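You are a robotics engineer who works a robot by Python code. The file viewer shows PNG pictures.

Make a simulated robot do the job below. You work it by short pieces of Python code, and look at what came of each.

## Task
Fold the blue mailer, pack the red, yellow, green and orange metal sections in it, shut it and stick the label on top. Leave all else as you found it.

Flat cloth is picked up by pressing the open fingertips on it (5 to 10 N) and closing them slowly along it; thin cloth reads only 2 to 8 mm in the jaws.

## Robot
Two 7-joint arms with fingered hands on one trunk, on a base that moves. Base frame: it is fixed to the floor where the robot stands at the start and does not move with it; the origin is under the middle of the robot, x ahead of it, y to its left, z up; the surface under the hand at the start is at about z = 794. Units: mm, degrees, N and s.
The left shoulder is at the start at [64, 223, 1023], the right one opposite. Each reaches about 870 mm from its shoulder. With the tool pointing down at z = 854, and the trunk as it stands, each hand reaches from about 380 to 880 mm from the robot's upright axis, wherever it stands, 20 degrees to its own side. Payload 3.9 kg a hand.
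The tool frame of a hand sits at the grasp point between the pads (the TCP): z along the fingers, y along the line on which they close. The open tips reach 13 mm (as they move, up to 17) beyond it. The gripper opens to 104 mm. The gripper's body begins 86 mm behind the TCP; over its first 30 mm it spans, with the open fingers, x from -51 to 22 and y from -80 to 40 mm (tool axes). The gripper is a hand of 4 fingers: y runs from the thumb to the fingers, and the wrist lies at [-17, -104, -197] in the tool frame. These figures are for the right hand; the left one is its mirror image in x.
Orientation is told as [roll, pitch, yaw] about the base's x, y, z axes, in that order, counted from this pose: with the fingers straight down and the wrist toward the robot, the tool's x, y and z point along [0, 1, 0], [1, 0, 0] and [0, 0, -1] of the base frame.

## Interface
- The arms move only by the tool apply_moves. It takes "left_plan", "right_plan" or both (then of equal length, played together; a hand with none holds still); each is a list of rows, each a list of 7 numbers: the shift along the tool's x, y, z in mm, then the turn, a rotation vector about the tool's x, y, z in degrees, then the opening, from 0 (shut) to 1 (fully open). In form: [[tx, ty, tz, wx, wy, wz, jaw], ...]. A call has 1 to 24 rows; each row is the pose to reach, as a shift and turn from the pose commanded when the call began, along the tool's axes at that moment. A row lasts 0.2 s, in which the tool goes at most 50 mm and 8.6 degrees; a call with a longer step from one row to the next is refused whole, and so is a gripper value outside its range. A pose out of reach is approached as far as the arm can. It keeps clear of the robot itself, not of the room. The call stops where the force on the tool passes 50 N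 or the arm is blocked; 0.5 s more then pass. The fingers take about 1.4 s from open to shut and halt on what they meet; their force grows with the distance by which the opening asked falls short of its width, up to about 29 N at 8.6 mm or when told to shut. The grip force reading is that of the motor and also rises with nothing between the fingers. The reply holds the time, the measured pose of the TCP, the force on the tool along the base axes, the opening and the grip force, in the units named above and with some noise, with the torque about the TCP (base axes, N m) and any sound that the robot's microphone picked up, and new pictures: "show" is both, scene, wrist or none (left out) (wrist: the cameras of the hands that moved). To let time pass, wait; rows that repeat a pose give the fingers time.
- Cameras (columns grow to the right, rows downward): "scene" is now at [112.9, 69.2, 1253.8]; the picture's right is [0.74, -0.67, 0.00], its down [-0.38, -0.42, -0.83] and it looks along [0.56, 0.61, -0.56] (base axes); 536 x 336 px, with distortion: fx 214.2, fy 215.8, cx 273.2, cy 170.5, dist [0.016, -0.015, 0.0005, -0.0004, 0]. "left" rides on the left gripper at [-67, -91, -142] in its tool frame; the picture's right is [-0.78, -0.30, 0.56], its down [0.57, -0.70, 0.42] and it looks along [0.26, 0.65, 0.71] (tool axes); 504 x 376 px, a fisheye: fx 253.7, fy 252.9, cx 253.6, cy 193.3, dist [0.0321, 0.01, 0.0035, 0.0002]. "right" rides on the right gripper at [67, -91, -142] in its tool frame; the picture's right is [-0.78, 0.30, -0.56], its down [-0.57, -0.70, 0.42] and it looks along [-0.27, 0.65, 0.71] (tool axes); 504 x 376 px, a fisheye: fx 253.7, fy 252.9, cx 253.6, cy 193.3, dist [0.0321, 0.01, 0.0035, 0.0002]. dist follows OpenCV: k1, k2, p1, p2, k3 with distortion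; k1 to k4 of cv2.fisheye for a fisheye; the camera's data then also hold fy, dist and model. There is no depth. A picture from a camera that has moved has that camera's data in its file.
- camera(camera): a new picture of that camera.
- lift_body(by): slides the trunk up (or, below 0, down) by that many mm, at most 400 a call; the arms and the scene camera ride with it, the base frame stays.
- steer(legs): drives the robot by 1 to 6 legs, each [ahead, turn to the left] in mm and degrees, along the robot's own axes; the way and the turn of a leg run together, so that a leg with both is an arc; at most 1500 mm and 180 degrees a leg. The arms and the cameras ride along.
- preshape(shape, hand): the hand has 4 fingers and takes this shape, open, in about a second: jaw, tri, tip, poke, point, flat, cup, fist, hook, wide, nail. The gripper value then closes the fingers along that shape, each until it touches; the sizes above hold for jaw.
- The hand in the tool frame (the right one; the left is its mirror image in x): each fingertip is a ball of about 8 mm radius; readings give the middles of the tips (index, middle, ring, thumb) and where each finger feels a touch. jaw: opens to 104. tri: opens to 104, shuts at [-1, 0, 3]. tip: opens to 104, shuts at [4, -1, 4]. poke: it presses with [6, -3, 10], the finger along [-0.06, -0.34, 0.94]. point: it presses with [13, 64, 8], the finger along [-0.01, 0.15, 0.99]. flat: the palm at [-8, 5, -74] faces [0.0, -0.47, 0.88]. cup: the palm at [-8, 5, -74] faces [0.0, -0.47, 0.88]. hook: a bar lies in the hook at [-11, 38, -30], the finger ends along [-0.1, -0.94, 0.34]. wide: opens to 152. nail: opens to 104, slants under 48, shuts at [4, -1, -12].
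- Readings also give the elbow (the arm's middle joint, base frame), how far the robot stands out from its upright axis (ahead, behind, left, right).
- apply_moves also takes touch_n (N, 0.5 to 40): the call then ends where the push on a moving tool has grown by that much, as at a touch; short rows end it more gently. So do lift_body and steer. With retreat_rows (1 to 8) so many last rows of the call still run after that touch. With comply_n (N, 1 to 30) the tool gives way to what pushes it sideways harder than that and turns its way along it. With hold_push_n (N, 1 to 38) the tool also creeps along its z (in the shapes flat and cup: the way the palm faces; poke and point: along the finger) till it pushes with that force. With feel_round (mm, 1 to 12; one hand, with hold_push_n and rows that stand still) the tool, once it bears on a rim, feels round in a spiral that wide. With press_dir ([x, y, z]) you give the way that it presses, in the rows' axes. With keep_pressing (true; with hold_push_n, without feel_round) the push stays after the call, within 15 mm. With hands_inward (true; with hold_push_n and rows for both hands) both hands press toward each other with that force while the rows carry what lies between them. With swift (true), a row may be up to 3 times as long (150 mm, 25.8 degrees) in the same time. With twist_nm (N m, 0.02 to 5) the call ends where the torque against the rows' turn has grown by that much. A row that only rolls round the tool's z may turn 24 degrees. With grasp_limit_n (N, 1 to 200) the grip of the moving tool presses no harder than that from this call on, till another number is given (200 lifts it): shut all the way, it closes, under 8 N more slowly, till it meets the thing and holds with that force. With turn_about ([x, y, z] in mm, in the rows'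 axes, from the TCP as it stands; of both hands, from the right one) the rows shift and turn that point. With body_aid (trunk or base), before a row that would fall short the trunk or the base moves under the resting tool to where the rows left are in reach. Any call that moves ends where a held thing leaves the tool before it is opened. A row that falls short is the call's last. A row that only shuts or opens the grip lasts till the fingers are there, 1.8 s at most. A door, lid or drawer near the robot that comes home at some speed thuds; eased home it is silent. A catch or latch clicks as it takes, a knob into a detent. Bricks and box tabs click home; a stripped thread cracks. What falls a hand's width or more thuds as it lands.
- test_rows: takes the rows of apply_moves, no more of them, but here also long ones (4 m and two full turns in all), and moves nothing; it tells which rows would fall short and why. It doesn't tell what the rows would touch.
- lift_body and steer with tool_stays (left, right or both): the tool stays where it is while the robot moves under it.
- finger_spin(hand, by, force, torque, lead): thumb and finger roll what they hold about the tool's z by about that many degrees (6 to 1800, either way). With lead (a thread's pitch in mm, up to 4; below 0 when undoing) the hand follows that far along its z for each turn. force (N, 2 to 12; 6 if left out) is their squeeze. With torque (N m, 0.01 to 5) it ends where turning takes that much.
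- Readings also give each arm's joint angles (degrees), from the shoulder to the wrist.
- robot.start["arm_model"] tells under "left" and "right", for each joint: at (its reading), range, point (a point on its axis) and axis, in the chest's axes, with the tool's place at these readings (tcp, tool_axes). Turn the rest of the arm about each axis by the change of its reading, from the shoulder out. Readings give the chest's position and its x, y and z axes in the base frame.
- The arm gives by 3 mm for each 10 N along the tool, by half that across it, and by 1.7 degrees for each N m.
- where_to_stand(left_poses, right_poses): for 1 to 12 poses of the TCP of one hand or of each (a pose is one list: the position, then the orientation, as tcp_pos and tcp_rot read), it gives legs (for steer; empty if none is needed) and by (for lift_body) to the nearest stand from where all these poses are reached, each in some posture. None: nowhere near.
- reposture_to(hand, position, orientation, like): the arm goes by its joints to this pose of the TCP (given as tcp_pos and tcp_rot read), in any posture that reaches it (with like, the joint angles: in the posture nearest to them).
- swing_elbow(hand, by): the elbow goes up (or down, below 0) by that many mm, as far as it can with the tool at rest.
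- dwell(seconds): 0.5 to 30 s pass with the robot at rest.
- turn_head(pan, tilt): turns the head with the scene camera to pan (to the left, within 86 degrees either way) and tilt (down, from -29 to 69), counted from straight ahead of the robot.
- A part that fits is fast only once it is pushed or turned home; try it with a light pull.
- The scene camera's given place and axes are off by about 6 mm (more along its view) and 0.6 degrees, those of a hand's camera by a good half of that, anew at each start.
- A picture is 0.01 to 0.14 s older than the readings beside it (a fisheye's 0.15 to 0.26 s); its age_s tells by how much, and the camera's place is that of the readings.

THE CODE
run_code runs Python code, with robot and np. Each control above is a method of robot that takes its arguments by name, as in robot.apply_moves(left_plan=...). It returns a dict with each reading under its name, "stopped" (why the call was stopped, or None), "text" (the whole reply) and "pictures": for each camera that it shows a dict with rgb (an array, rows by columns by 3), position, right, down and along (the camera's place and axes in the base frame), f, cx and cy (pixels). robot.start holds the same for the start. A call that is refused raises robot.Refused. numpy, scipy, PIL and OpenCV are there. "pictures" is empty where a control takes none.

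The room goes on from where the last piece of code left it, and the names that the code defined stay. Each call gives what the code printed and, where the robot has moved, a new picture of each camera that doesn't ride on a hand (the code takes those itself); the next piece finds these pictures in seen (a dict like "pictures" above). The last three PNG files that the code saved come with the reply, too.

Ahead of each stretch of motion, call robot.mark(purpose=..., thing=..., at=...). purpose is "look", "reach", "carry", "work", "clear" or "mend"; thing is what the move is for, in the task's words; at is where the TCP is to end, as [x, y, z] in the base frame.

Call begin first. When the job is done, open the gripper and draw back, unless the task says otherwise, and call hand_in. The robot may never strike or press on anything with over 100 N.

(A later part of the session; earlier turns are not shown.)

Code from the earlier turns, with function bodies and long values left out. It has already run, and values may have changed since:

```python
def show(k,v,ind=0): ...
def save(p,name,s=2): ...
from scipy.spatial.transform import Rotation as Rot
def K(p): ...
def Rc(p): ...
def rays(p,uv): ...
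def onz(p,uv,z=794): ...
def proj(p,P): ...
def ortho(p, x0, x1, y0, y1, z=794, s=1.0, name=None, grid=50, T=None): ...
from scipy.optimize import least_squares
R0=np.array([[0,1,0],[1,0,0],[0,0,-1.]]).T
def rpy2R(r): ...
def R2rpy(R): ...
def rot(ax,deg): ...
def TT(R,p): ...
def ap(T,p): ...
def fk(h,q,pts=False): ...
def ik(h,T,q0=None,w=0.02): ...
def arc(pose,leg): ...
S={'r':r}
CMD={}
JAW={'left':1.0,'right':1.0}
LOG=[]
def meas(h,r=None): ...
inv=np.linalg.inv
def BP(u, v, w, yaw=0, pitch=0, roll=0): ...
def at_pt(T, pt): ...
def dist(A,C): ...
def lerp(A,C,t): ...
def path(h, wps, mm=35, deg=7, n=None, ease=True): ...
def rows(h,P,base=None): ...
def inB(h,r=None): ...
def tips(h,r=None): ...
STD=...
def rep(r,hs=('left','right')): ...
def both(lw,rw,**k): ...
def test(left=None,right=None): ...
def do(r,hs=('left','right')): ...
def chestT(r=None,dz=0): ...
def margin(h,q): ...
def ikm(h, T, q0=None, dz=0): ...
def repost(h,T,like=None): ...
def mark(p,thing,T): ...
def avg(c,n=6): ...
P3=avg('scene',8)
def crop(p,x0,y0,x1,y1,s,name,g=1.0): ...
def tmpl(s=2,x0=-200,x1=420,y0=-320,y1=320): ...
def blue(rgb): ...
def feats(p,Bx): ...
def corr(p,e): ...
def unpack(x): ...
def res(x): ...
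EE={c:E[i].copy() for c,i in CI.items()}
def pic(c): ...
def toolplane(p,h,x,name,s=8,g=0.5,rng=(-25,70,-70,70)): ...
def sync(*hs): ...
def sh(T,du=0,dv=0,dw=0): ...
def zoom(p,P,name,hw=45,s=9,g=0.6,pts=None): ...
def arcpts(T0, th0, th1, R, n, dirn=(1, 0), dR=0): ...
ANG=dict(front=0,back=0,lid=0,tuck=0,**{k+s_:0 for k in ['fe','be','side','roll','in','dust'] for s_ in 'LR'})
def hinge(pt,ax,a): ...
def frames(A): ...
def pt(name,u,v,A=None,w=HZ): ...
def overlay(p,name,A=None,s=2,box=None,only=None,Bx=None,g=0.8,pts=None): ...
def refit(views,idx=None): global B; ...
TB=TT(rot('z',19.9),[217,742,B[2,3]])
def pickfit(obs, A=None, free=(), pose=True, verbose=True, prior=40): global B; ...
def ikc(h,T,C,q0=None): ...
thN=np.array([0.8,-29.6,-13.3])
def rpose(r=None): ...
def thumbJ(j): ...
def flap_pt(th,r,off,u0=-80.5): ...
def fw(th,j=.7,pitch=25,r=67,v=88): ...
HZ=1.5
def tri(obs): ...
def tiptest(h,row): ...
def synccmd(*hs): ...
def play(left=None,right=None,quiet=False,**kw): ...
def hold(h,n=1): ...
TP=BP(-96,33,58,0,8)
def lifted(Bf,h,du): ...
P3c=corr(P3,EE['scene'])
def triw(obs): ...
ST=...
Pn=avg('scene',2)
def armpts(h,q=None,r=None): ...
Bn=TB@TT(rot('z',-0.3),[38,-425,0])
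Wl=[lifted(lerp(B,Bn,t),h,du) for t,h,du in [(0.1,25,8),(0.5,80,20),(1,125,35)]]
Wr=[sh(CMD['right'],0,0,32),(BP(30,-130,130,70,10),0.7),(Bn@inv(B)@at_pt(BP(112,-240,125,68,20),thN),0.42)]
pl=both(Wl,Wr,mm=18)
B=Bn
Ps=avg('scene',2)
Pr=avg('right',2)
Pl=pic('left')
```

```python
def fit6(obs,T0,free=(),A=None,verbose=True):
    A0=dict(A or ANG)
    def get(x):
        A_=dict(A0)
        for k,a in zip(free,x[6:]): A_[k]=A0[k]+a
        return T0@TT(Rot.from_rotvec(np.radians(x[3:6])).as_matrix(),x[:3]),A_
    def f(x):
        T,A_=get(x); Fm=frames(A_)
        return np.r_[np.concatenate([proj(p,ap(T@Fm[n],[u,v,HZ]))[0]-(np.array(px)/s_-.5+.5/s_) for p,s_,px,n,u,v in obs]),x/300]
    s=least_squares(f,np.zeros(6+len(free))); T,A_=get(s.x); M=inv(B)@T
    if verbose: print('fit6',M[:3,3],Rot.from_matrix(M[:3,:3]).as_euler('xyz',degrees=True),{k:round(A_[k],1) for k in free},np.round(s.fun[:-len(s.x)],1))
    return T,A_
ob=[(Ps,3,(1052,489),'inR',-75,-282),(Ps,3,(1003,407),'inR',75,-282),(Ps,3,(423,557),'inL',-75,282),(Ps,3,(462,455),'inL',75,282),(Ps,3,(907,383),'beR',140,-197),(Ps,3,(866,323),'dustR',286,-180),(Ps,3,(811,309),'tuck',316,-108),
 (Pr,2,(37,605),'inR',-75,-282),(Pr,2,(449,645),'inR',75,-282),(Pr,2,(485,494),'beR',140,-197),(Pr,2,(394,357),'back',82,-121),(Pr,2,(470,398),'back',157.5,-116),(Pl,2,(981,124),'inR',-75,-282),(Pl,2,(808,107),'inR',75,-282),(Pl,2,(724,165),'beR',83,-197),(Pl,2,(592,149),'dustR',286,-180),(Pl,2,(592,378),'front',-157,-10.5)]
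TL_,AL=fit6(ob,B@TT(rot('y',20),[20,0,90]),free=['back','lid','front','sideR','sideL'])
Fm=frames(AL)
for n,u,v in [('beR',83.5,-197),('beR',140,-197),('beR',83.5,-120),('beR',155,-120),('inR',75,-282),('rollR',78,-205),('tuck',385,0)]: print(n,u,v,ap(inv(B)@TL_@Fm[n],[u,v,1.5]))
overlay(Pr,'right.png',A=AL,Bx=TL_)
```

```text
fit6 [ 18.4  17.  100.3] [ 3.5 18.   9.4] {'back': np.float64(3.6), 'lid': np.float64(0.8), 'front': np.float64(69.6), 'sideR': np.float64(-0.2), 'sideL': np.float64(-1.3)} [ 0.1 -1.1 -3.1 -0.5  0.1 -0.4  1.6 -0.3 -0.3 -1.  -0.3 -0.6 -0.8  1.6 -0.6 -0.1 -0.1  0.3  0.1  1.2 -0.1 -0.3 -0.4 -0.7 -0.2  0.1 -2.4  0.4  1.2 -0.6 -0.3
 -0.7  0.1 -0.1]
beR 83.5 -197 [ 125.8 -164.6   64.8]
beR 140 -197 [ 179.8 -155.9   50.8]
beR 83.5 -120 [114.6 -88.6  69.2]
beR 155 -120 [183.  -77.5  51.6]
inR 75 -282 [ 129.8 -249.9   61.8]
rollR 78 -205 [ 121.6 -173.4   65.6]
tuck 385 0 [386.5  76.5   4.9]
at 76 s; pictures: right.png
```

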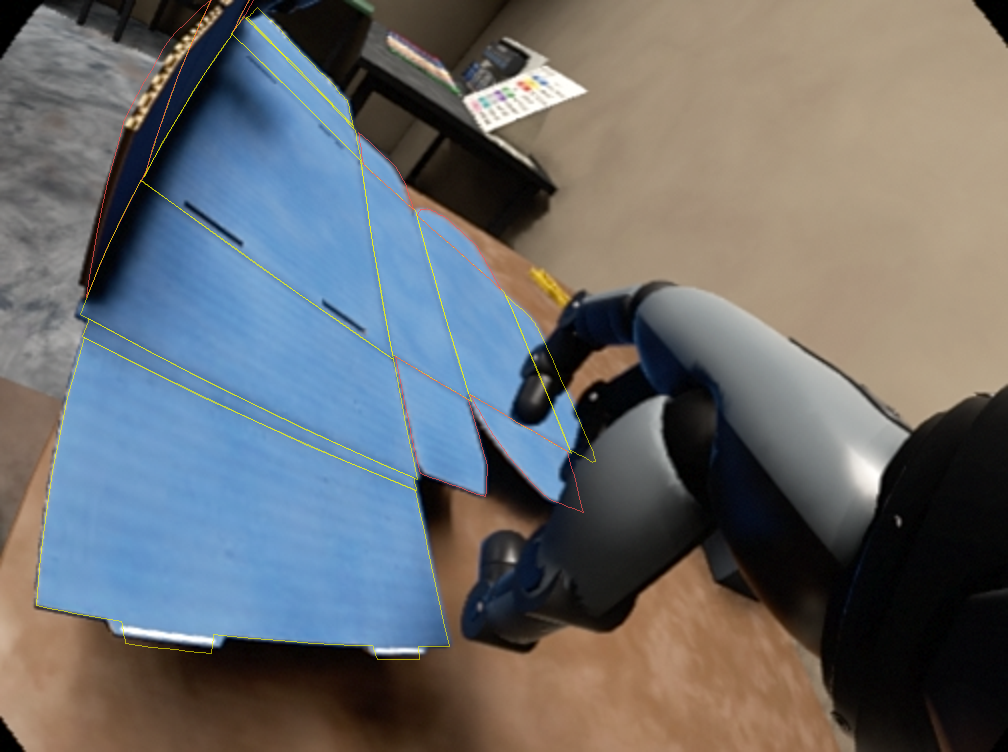

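```python
relL=inv(TL_)@CMD['left']
Bn=TB@TT(rot('z',-0.3),[38,-380,0])
def tilt(a): 
    R=rot('y',a+1e-9); p=np.array([385.,0,0]); return Bn@TT(R,p-R@p)
B=Bn
Wl=[tilt(10)@relL]
Wr=[at_pt(BP(128,-218,75,72,24),thN),at_pt(BP(128,-216,32,72,24),thN)]
pl=both(Wl,Wr,mm=14); test(**pl)
mark('reach','blue mailer back ear',Wr[-1])
r=play(**pl); print(tips('right'))
Ps=avg('scene',2); Pr=avg('right',2); Pl=pic('left')
A_=dict(AL,back=3)
overlay(Ps,'scene.png',s=3,A=A_,Bx=tilt(10)); overlay(Pr,'right.png',A=A_,Bx=tilt(10)); overlay(Pl,'left.png',A=A_,Bx=tilt(10))
```

```text
test left 11 ["left hand would fall short: row 9, 10, 11 (row 9: the arm would meet the robot's body; short by 7.0 mm and 1.0 degrees; the last pose is in reach with the trunk moved by 50.0 mm; with body_aid the robot looks for a place from which the rows are in reach)", 'left fingertips at the last pose, as now bent (base frame): [[302.0, 395.0, 925.0], [297.0, 412.0, 926.0], [291.0, 429.0, 928.0], [287.0, 399.0, 926.0]]']
test right 11 ['every row is in reach', 'right fingertips at the last pose, as now bent (base frame): [[564.0, 291.0, 848.0], [587.0, 248.0, 866.0], [606.0, 242.0, 871.0], [575.0, 236.0, 824.0]]']
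t 78.8 stopped: None
  > left_touch: [[-7.5, 0.9, 4.7], [9.9, -1.9, 2.4], [28.9, -4.2, 0.6], [-0.5, -3.1, 2.4]]
  > left hand out of reach, approached as far as the arm can: row 9 (row 9: the arm would meet the robot's body; short by 7.0 mm and 1.0 degrees)
  > left joints allow a turn about the tool's z of: [0.0, -40.0]
  > right joints allow a turn about the tool's z of: [110.0, -130.0]
  left B [-75.1  20.7 148.5] [-1.6 -4.3 -6.4] F [ 0.3  0.5 -0.9] M [0. 1. 1.] w 0.0 gf 28.9 err [0.8 0.1] q [-15   7 -37 144 -18 -89  21]
  right B [ 139.6 -184.2   50.4] [  0.2 -23.7  72. ] F [-0.2  0.2  0.1] M [-1. -1.  2.] w 43.9 gf 0.1 err [2.5 0.4] q [ 27  28 -19  82  86 -62 -60]
[[ 137.  -160.5   72.5]
 [ 143.7 -207.3   91.6]
 [ 159.4 -220.3   97.4]
 [ 127.7 -215.3   49.8]]
at 79 s; pictures: scene, scene.png, right.png, left.png
```

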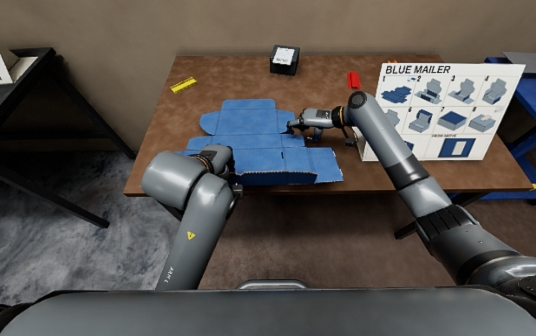

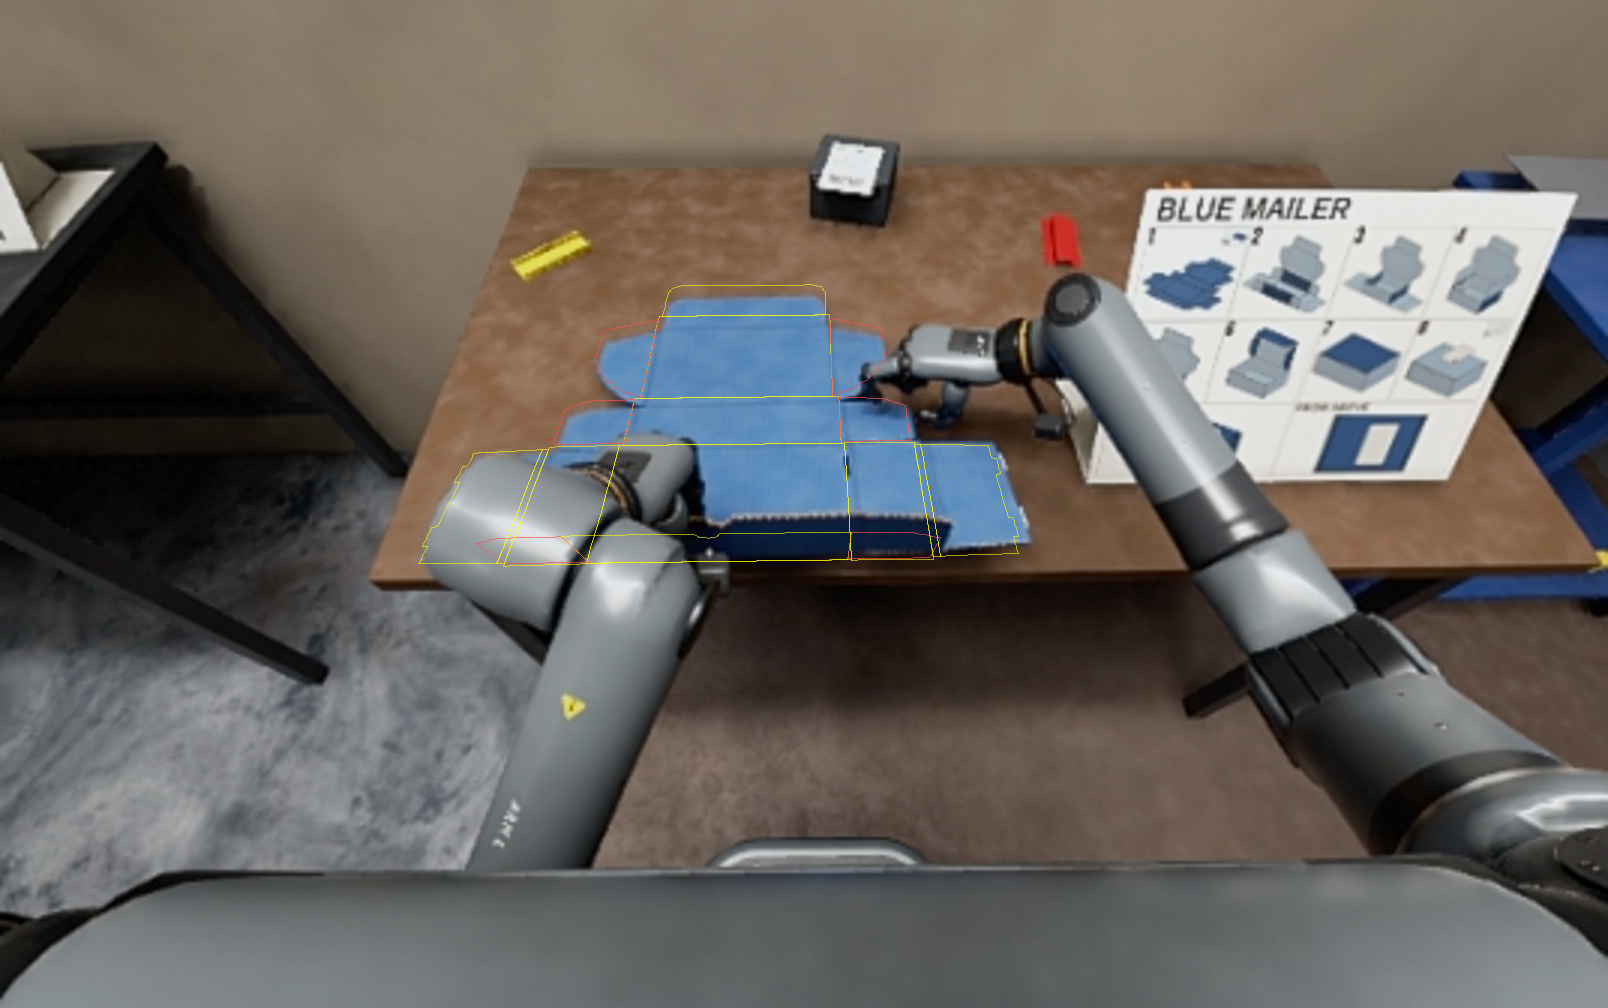

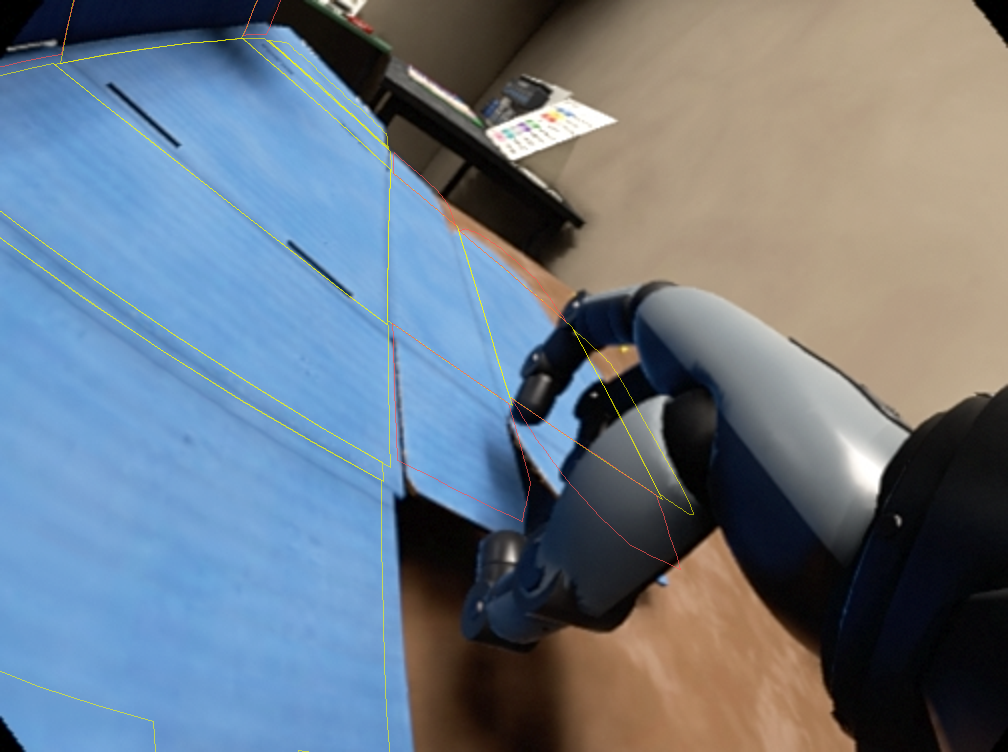

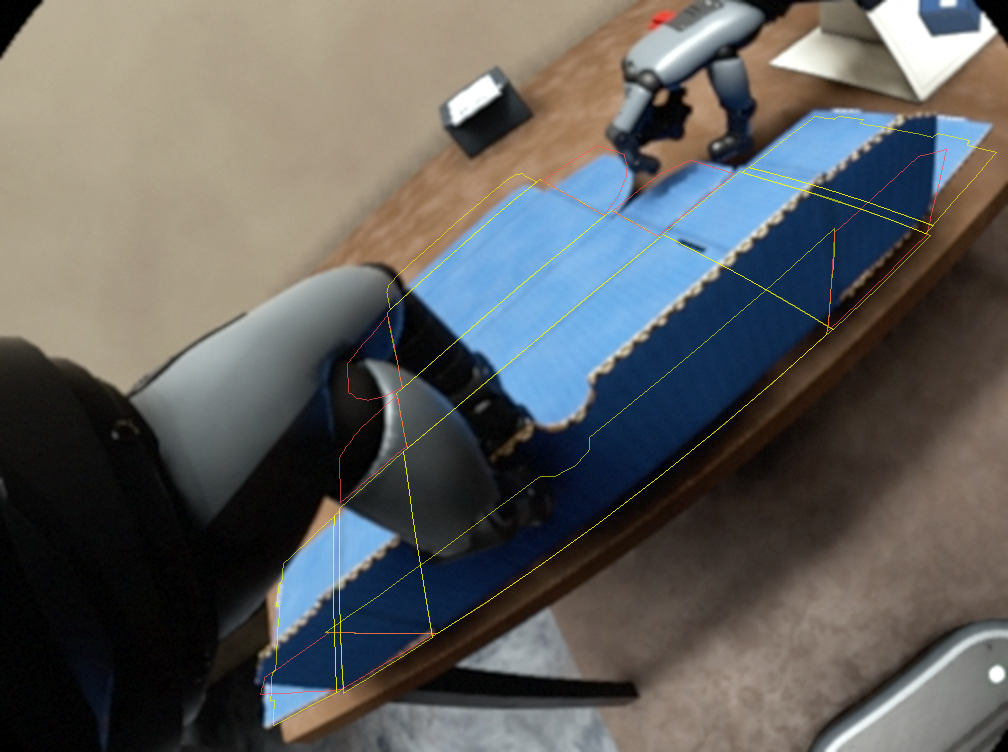

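```python
ob=[(Ps,3,(1029,543),'inR',-75,-282),(Ps,3,(994,442),'inR',75,-282),(Ps,3,(908,411),'beR',140,-197),(Ps,3,(884,337),'dustR',286,-180),(Ps,3,(601,340),'dustL',286,180),(Ps,3,(829,324),'tuck',316,-108),
 (Pr,2,(394,338),'back',82,-121),(Pr,2,(410,489),'beR',83.5,-197),(Pr,2,(511,420),'back',157.5,-116),(Pr,2,(110,85),'base',-59,-117),(Pr,2,(351,294),'base',59,-117),(Pl,2,(992,124),'inR',-75,-282),(Pl,2,(815,110),'inR',75,-282),(Pl,2,(592,378),'front',-157,-10.5),(Pl,2,(268,727),'inL',-75,282)]
TL_,AL=fit6(ob,tilt(12),free=['back','lid','front'],A=AL)
Fm=frames(AL)
for n,u,v in [('beR',83.5,-197),('beR',140,-197),('beR',83.5,-120),('beR',155,-120),('inR',75,-282),('rollR',78,-205),('tuck',385,0)]: print(n,u,v,ap(inv(B)@TL_@Fm[n],[u,v,1.5]))
relL=inv(TL_)@CMD['left']; print(relL[:3,3],R2rpy(relL[:3,:3]))
def test(left=None,right=None,quiet=False):
    PL={h:p for h,p in (('left',left),('right',right)) if p}; n=max(len(p) for p in PL.values()); a={}
    for h,p in PL.items():
        p=p+[p[-1]]*(n-len(p))
        if len(p)>24: p=[p[int(round(i))] for i in np.linspace(0,len(p)-1,24)]
        a[h+'_plan']=rows(h,p)
    t=robot.test_rows(**a)['text']; L=[l for l in t.split('\n') if not any(k in l.split(':')[0] for k in STD) and 'fingertips at' not in l]
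    ok='short' not in t
    if not ok or not quiet: print('test',n,L)
    return ok
def go(left=None,right=None,**kw):
    if not test(left,right,quiet=True): raise RuntimeError('not in reach')
    return play(left,right,**kw)
Tf=Bn@relL; Tf=Tf@TT(rot('x',0.001),[0,0,0])
for dp in [0,8,16]:
    T=Tf@TT(rot('x',dp+1e-6),[0,0,0]); print(R2rpy((inv(B)@T)[:3,:3])); test(left=path('left',[T],mm=15))
```

```text
fit6 [  6.5 -10.2  72.2] [ 0.4 13.7  1.5] {'back': np.float64(3.0), 'lid': np.float64(1.0), 'front': np.float64(70.8)} [ 0.7 -0.9 -0.  -0.4  0.6 -1.8 -0.6 -0.7  2.2  0.2 -0.7 -0.2  0.1 -0.3 -0.5 -0.7 -1.6 -1.6 -0.  -0.1  1.1  1.7  0.7  0.4 -0.2  0.1  0.3 -0.3  0.  -0.6]
beR 83.5 -197 [  92.8 -205.    52.6]
beR 140 -197 [ 148.3 -203.6   42.1]
beR 83.5 -120 [  90.9 -128.1   53.2]
beR 155 -120 [ 161.1 -126.2   39.8]
inR 75 -282 [  86.5 -290.2   53.3]
rollR 78 -205 [  87.6 -213.2   53.4]
tuck 385 0 [384.8  -0.4   1.6]
[-96.7  33.7  54. ] [ -0.2 -17.9  -8.1]
[ -0.2 -17.9  -8.1]
test 8 ["left hand would fall short: row 1, 2, 3, 4, 5, 6, 7, 8 (row 1: the arm would meet the robot's body; short by 7.0 mm and 1.0 degrees; another posture of the arm reaches the last pose; with body_aid the robot looks for a place from which the rows are in reach)"]
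[-0.2 -9.9 -8.2]
test 8 ['every row is in reach']
[-0.2 -1.9 -8.2]
test 8 ['every row is in reach']
at 79 s; pictures: scene
```

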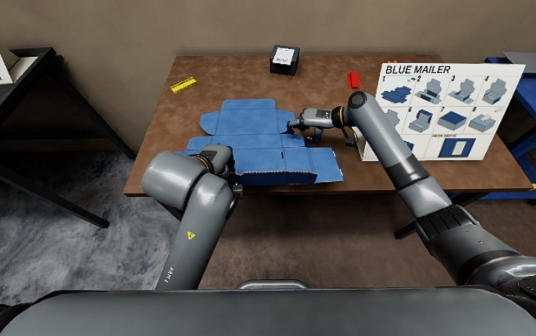

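```python
TR=at_pt(BP(128,-184,33,72,24),thN)
mark('reach','blue mailer back ear',TR)
r=go(right=path('right',[at_pt(BP(128,-218,36,72,24),thN),at_pt(BP(128,-208,32,72,24),thN),TR],mm=10)); print(tips('right'))
Tf=Bn@relL@TT(rot('x',12),[0,0,0])
TR2=at_pt(BP(124,-178,21,72,20),thN)
mark('carry','blue mailer',Tf)
pl=both([Tf],[TR2],mm=12)
r=go(**pl); print(tips('right'))
Ps=avg('scene',2); Pr=avg('right',2); Pl=pic('left')
ANG.update(front=72,back=0,beR=0)
overlay(Ps,'scene.png',s=3); overlay(Pr,'right.png'); overlay(Pl,'left.png')
```

```text
t 80.4 stopped: None
  > left_touch: [[-7.3, 0.7, 4.8], [10.7, -1.7, 2.5], [29.0, -4.1, -0.1], [0.9, -3.5, 2.0]]
  > right_touch: [-, -, -, [1.5, -40.2, -30.9]]
  > right joints allow a turn about the tool's z of: [90.0, -80.0]
  right B [ 139.4 -154.2   33. ] [  0.2 -23.7  72. ] F [ 0.4 -1.3 -0.5] M [-0.  2.  3.] w 43.6 gf 0.0 err [1.  0.4] q [ 28  25 -22  80  83 -60 -61]
[[ 136.8 -130.5   55.1]
 [ 143.5 -177.3   74.2]
 [ 159.2 -190.3   80. ]
 [ 127.4 -185.3   32.4]]
t 82.8 stopped: None
  > left_touch: [[-8.1, 1.0, 4.5], [10.2, -2.2, 2.8], [29.3, -5.3, 0.7], [1.7, -2.7, 2.3]]
  > right_touch: [-, -, -, [1.3, -27.0, -19.8]]
  > left joints allow a turn about the tool's z of: [310.0, -30.0]
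  > right joints allow a turn about the tool's z of: [90.0, -70.0]
  left B [-97.2  34.   55. ] [-0.1 -6.  -8.2] F [1.1 0.5 2. ] M [ -4. -12.  14.] w 0.0 gf 28.7 err [1.2 0.1] q [-29  17 -37 137 -20 -65  25]
  right B [ 135.1 -147.3   19.1] [  0.  -20.3  71.8] F [-0.6  0.1 -0.7] M [ 2. -3.  0.] w 43.0 gf 0.0 err [0.6 0.4] q [ 28  24 -25  80  79 -58 -58]
[[ 133.  -122.4   39.9]
 [ 139.8 -168.    61.5]
 [ 155.5 -180.7   67.8]
 [ 125.  -178.3   20.2]]
at 83 s; pictures: scene, scene.png, right.png, left.png
```

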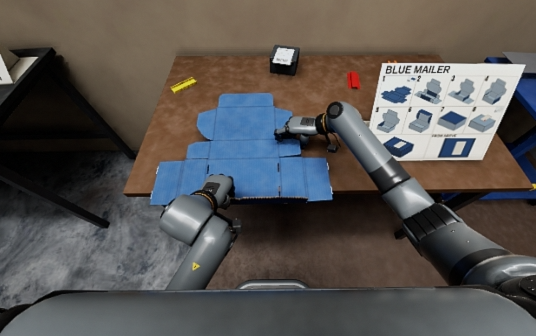

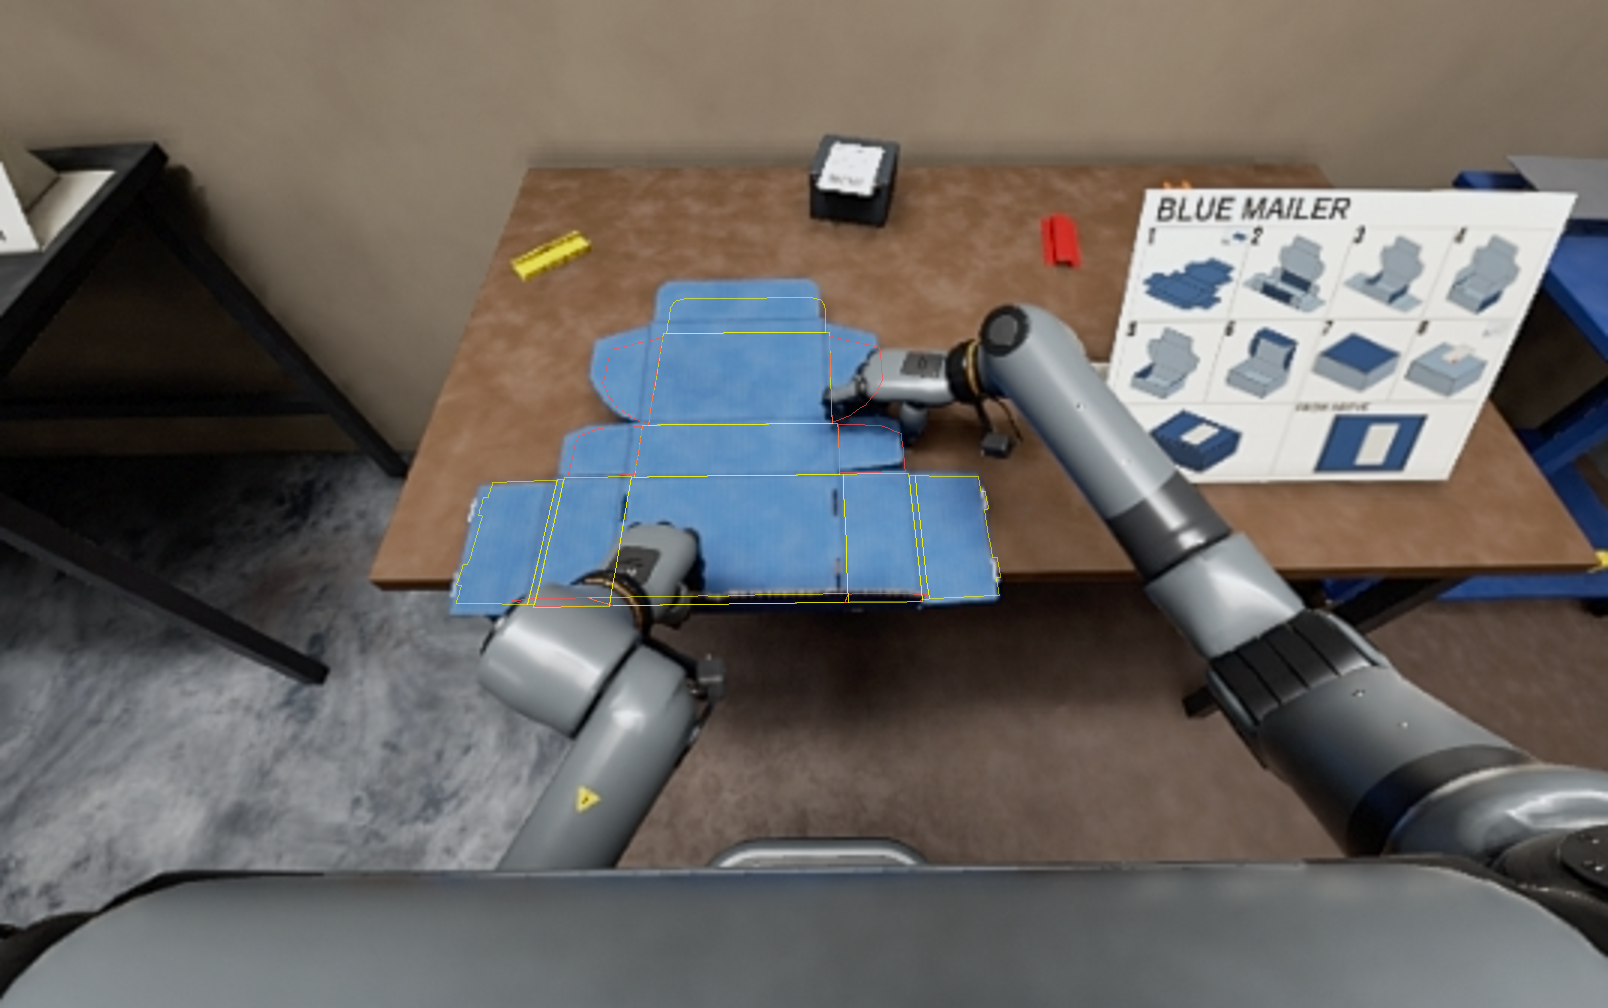

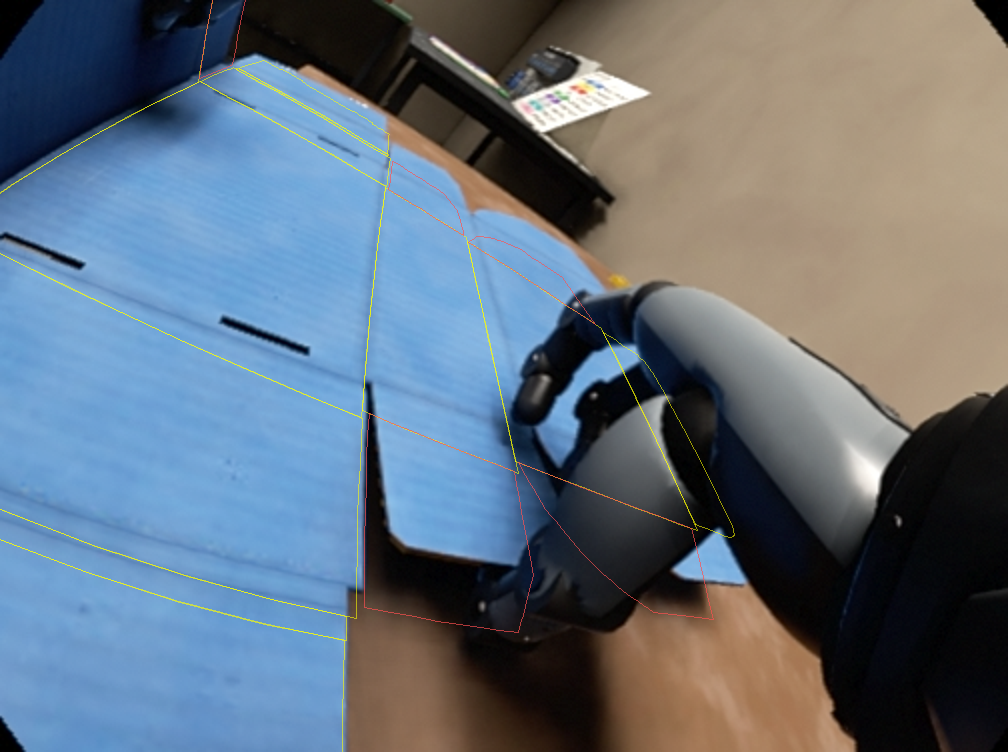

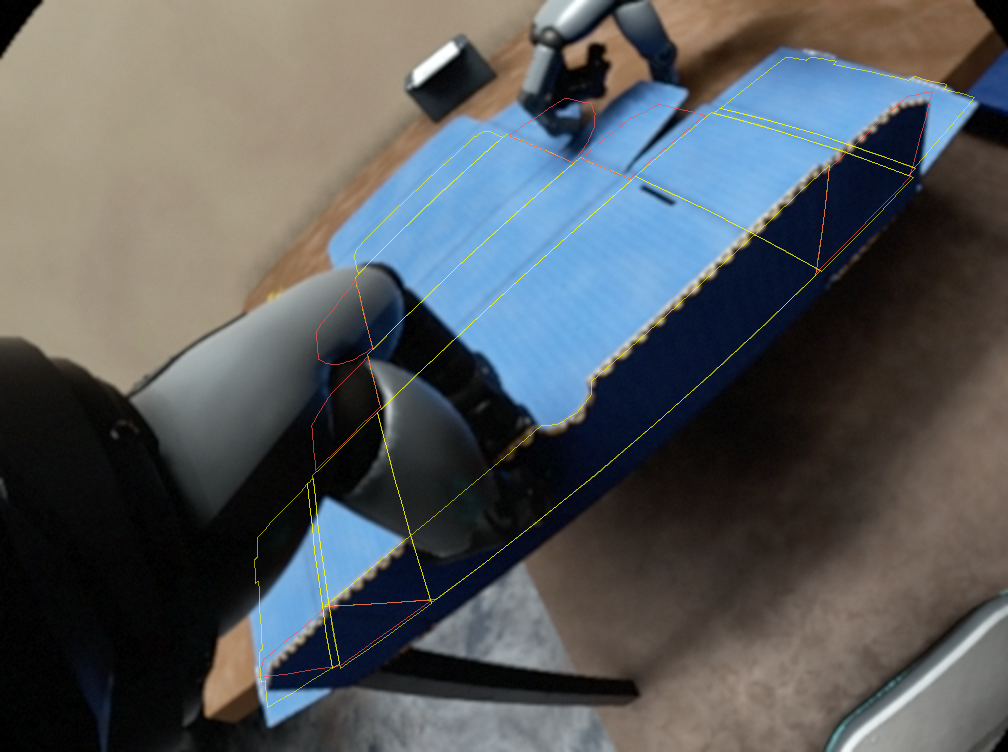

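```python
W=[(sh(CMD['left'],0,0,6),0.3),(BP(-88,36,100,-12,2),0.55),(BP(-25,55,102,-58),0.9),(BP(3,60,60,-70),1.0),BP(5,60,24,-70)]
mark('reach','blue mailer base',W[-1])
r=go(left=path('left',W,mm=25))
r=play(left=hold('left',6),hold_push_n=18,keep_pressing=True); print(tips('left'))
Ps=avg('scene',2); Pr=avg('right',2); Pl=avg('left',2)
refit([Ps,Pl,Pr],idx=[1,2,3,4,9,10,11,12,13,14,20])
ANG.update(beR=28)
overlay(Ps,'scene.png',s=3); overlay(Pr,'right.png'); overlay(Pl,'left.png')
```

```text
t 86.6 stopped: None
  > left_touch: [-, [7.5, 63.2, 12.1], -, -]
  > right_touch: [-, -, -, [1.5, -26.0, -18.6]]
  > left joints allow a turn about the tool's z of: [180.0, -100.0]
  left B [ 5.  61.1 23.3] [  0.    0.1 -69.9] F [ 0.  -1.1  0.8] M [-1. -4. -3.] w 93.9 gf 0.1 err [1.3 0.1] q [  5  29 -17 114  55 -78 -40]
t 88.5 stopped: None
  > left_mean force: [-2.07, 0.32, 9.08]
  > left_still pressing with: 18
  > left_touch: [-, [7.8, 62.9, 11.7], -, [0.3, -59.3, 8.9]]
  > right_mean force: [-0.07, -0.07, -1.23]
  > right_touch: [-, -, -, [1.1, -23.8, -17.7]]
  > left joints allow a turn about the tool's z of: [180.0, -90.0]
  left B [ 5.  60.1 13.9] [  0.6  -1.7 -70. ] F [-2.4  1.9 17. ] M [-67. -37.  -8.] w 93.1 gf 0.1 err [8.7 1.8] q [  4  29 -17 112  55 -76 -42]
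[[ 13.8  -0.1  11.8]
 [ 35.5   7.6  12.6]
 [ 58.2  15.7  14.6]
 [-15.8 116.4  10.6]]
refit [5, 2, 1] [-0.9  6.7 -1.6] 0.66
at 94 s; pictures: scene, scene.png, right.png, left.png
```

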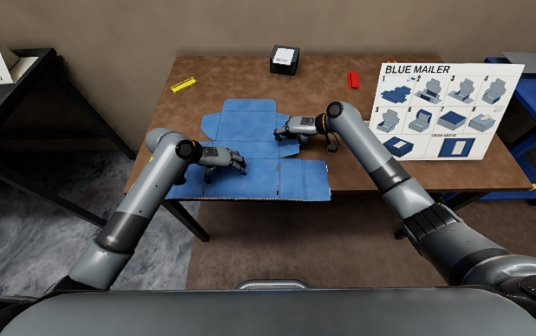

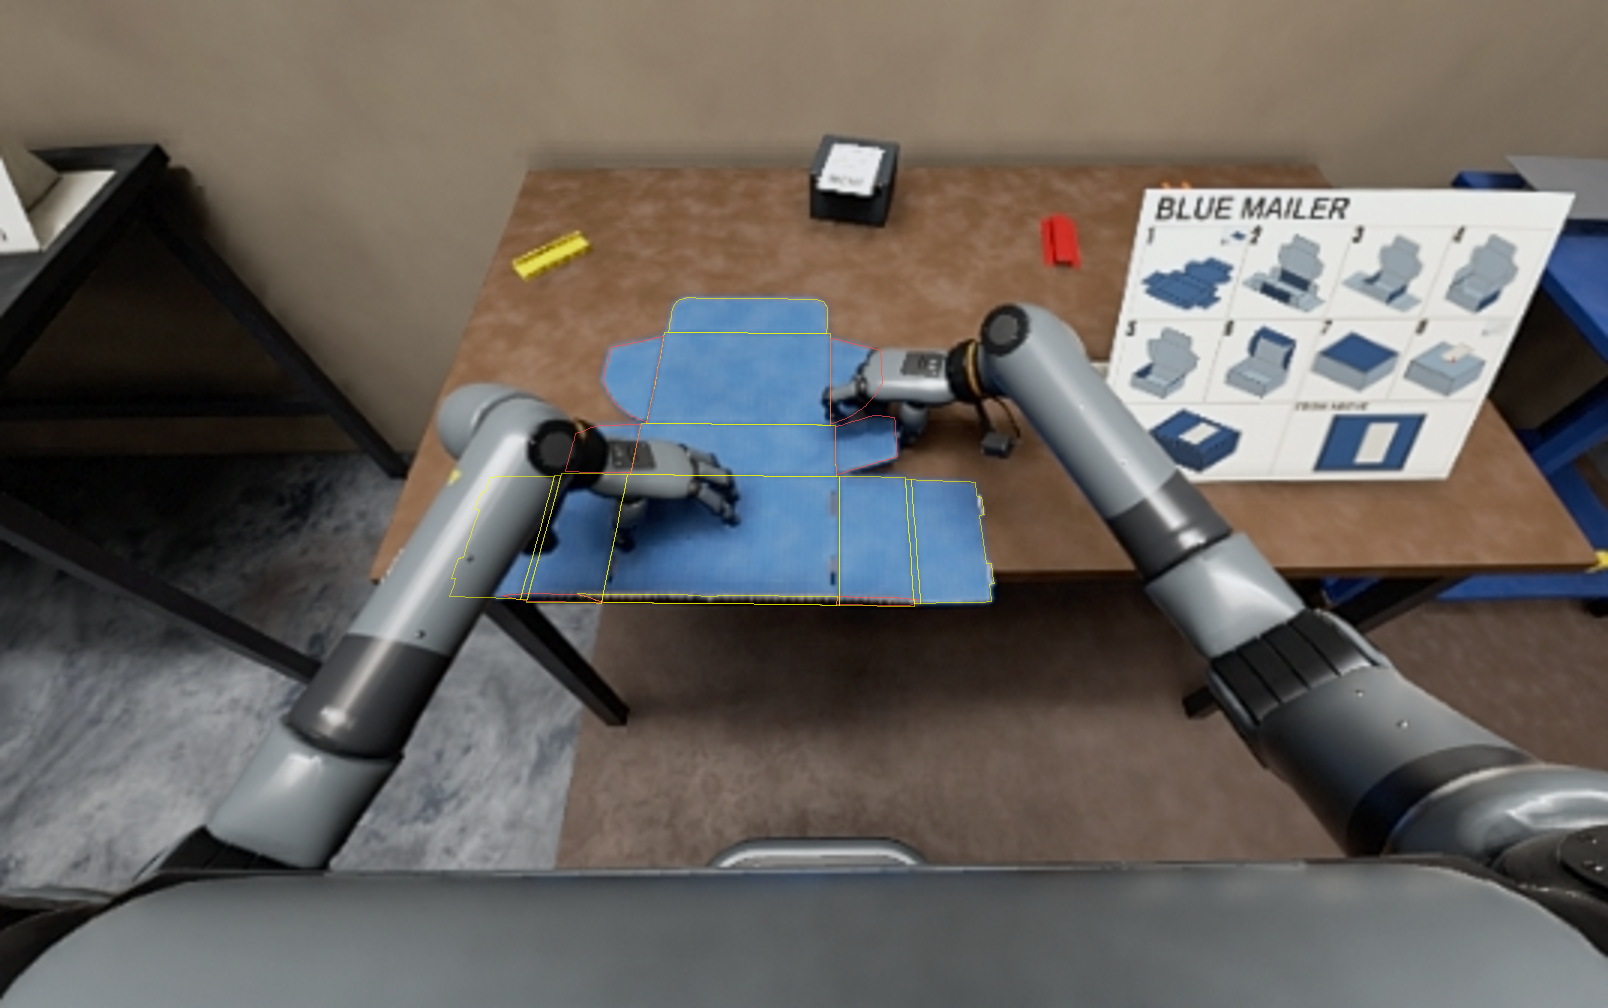

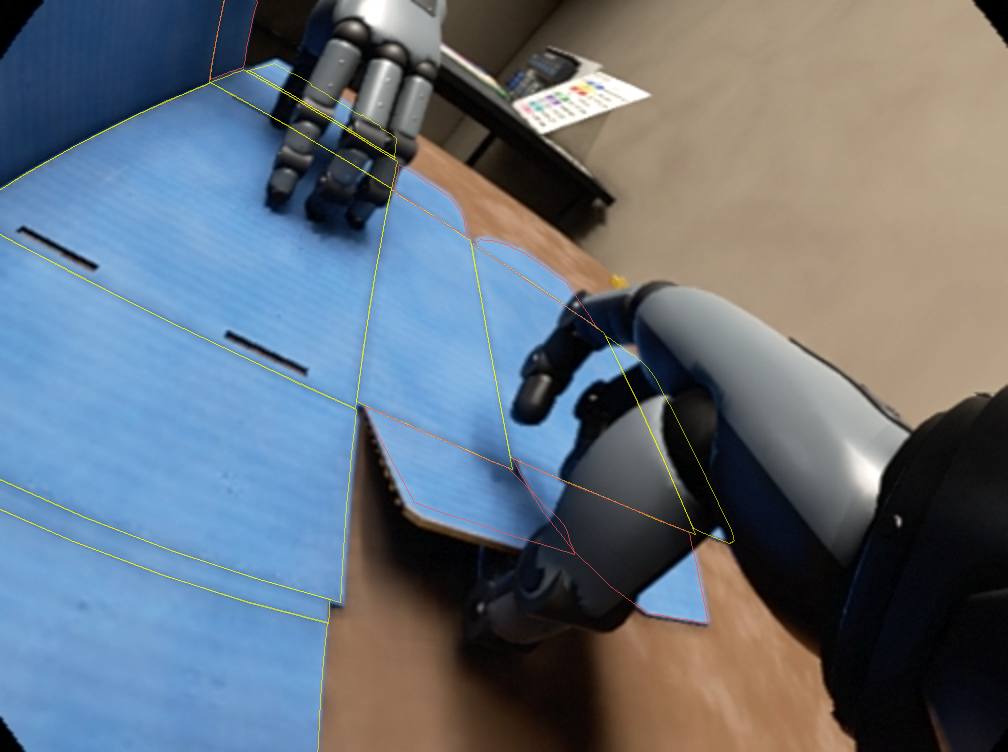

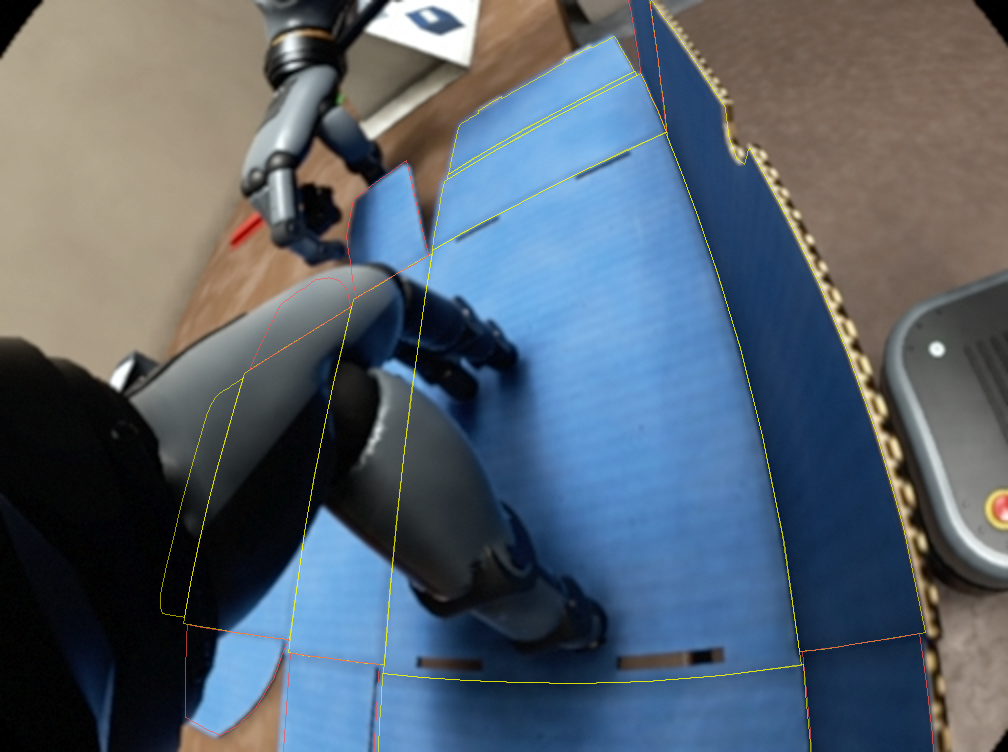

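```python
def thumbN(j): return np.array([np.interp(j,[0,.42],[3,.8]),-(8+51*j),np.interp(j,[0,.42],[-12,-13.3])])
def ear_th(ph,r,u,yaw,pitch,j):
    t=np.radians(ph); return (at_pt(BP(u,-120-r*np.cos(t)-9.5*np.sin(t),HZ+r*np.sin(t)-9.5*np.cos(t),yaw,pitch),thumbN(j)),j)
W=[ear_th(p,np.interp(p,[30,70],[66,56]),np.interp(p,[30,70],[130,133]),np.interp(p,[30,95],[74,88]),np.interp(p,[30,95],[20,-3]),np.interp(p,[60,96],[.42,.1])) for p in range(36,100,6)]
mark('work','blue mailer back ear',W[-1][0])
P=path('right',W,mm=9); TP=at_pt(BP(133,-114.5,57,88,-4),[4,-1,-12])
r=go(right=P+[(TP,0.04),(TP,0.0),(TP,0.0)]); print(tips('right'))
ANG.update(beR=96); Pr=avg('right',2); Pl=avg('left',2); overlay(Pr,'right.png'); overlay(Pl,'left.png')
```

```text
t 97.0 stopped: None
  > left_mean force: [-3.83, 1.9, 17.69]
  > left_still pressing with: 18
  > left_touch: [-, [8.5, 63.6, 13.3], -, [-4.3, -62.4, 8.5]]
  > right_mean force: [1.46, 0.07, 3.64]
  > right_touch: [[11.1, -0.8, -9.4], -, -, [-1.6, -3.4, -8.6]]
  > right joints allow a turn about the tool's z of: [150.0, -40.0]
  right B [ 137.2 -113.2   48.1] [-0.3  3.9 87.7] F [ 0.9 -0.7  4.5] M [ -1.  10. -28.] w 4.0 gf 29.2 err [3.4 0.4] q [ 46  21 -39  74  69 -74 -47]
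[[ 129.5 -106.4   63.2]
 [ 148.1 -112.2  105.5]
 [ 167.9 -114.   113.4]
 [ 135.1 -122.4   62.2]]
at 99 s; pictures: scene, right.png, left.png
```

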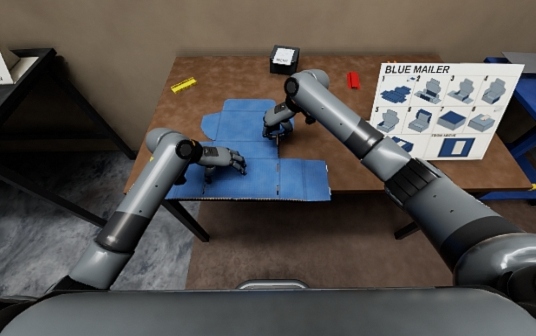

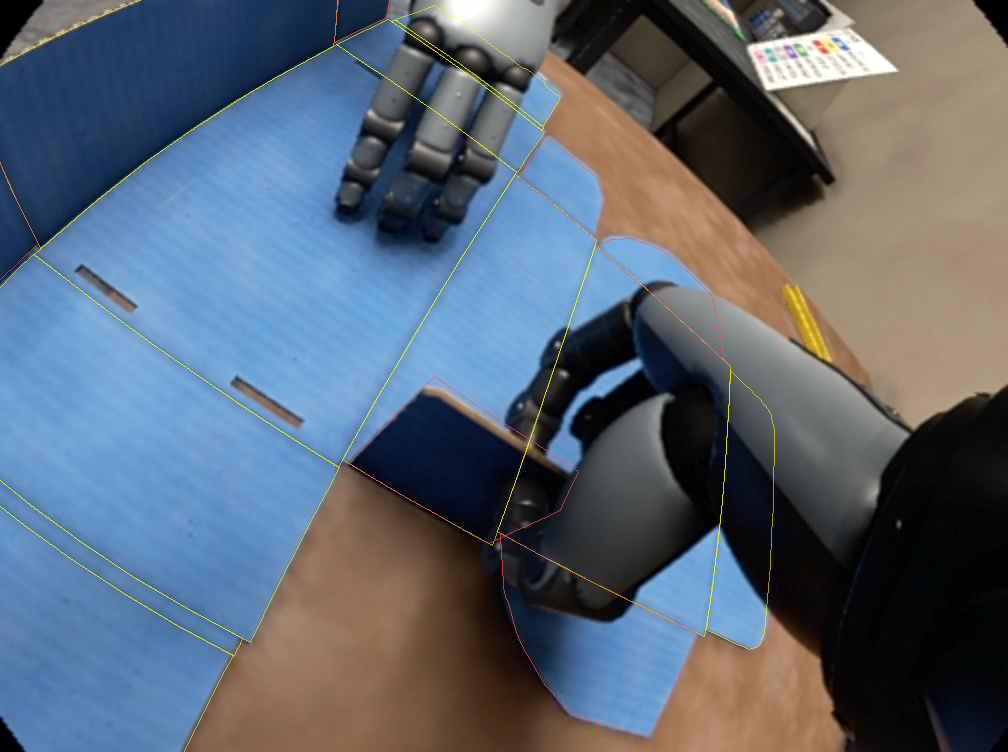

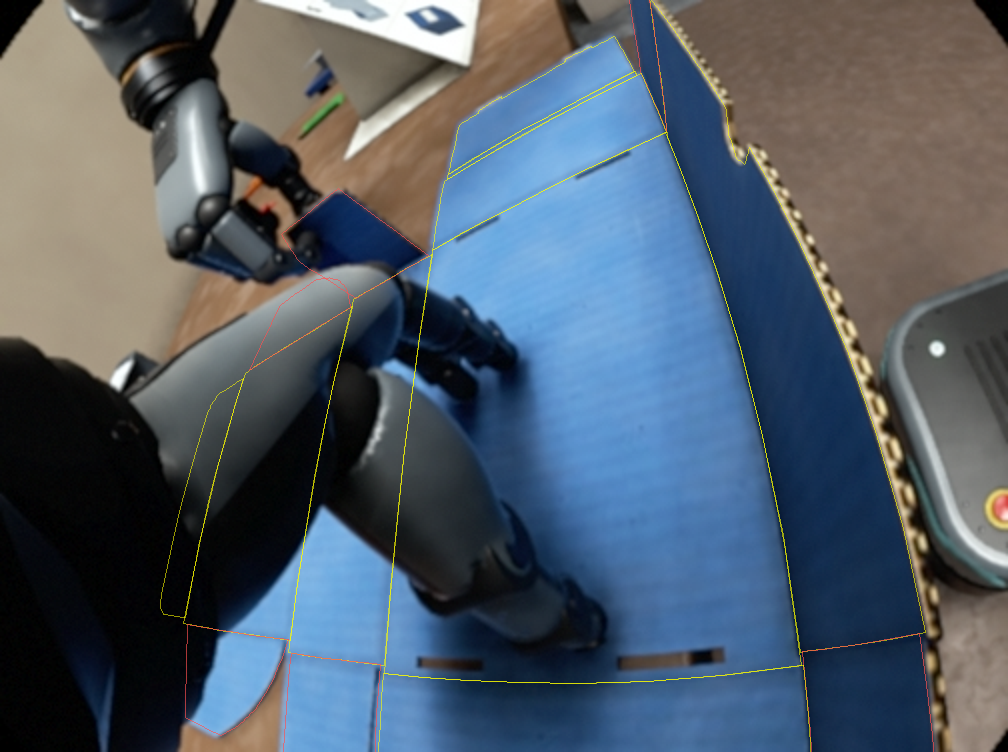

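```python
pc=np.array([4.7,-2,-9.]); R_p=(inv(B)@CMD['right'])[:3,:3]; p_p=ap(inv(B)@meas('right'),pc); print(p_p)
bE=p_p[0]-80.5; aE=np.hypot(p_p[1]+120,p_p[2]-HZ)
def earpose(th,ph,lean,dyaw=0,dz=0):
    P=pt('beR',80.5+bE,-120-aE,dict(ANG,back=th,beR=ph))+[0,0,dz]
    return at_pt(B@TT(rot('z',dyaw+1e-9)@rot([0,-1,0],lean+1e-9)@R_p,P),pc)
W=[earpose(t,96,t/3) for t in range(5,50,5)]
mark('work','blue mailer back wall',W[-1])
P=path('right',W,mm=8); r=go(right=P+[P[-1]]*2,grasp_limit_n=22); print(tips('right'))
ANG.update(back=44); Pr=avg('right',2); Pl=avg('left',2); overlay(Pr,'right.png'); overlay(Pl,'left.png')
```

```text
[ 132.4 -114.4   57.2]
t 102.6 stopped: None
  > left_mean force: [-5.22, 1.39, 18.37]
  > left_still pressing with: 18
  > left_touch: [-, [9.3, 62.7, 11.8], -, [-3.5, -63.3, 9.2]]
  > right_mean force: [7.31, -0.83, -0.36]
  > right_touch: [[11.5, -0.6, -6.4], -, -, [-4.5, -3.2, -7.3]]
  > right joints allow a turn about the tool's z of: [100.0, -170.0]
  right B [  86.  -114.4   71.9] [-15.3   3.   86.2] F [ 5.6 -3.6  0.6] M [  3.  -7. -19.] w 1.7 gf 22.2 err [2.7 0.9] q [ 32  31 -42 104  52 -67 -37]
[[  75.1 -106.5   82.2]
 [  81.5 -113.6  131. ]
 [  97.9 -115.7  142.1]
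 [  81.5 -122.3   86. ]]
at 105 s; pictures: scene, right.png, left.png
```

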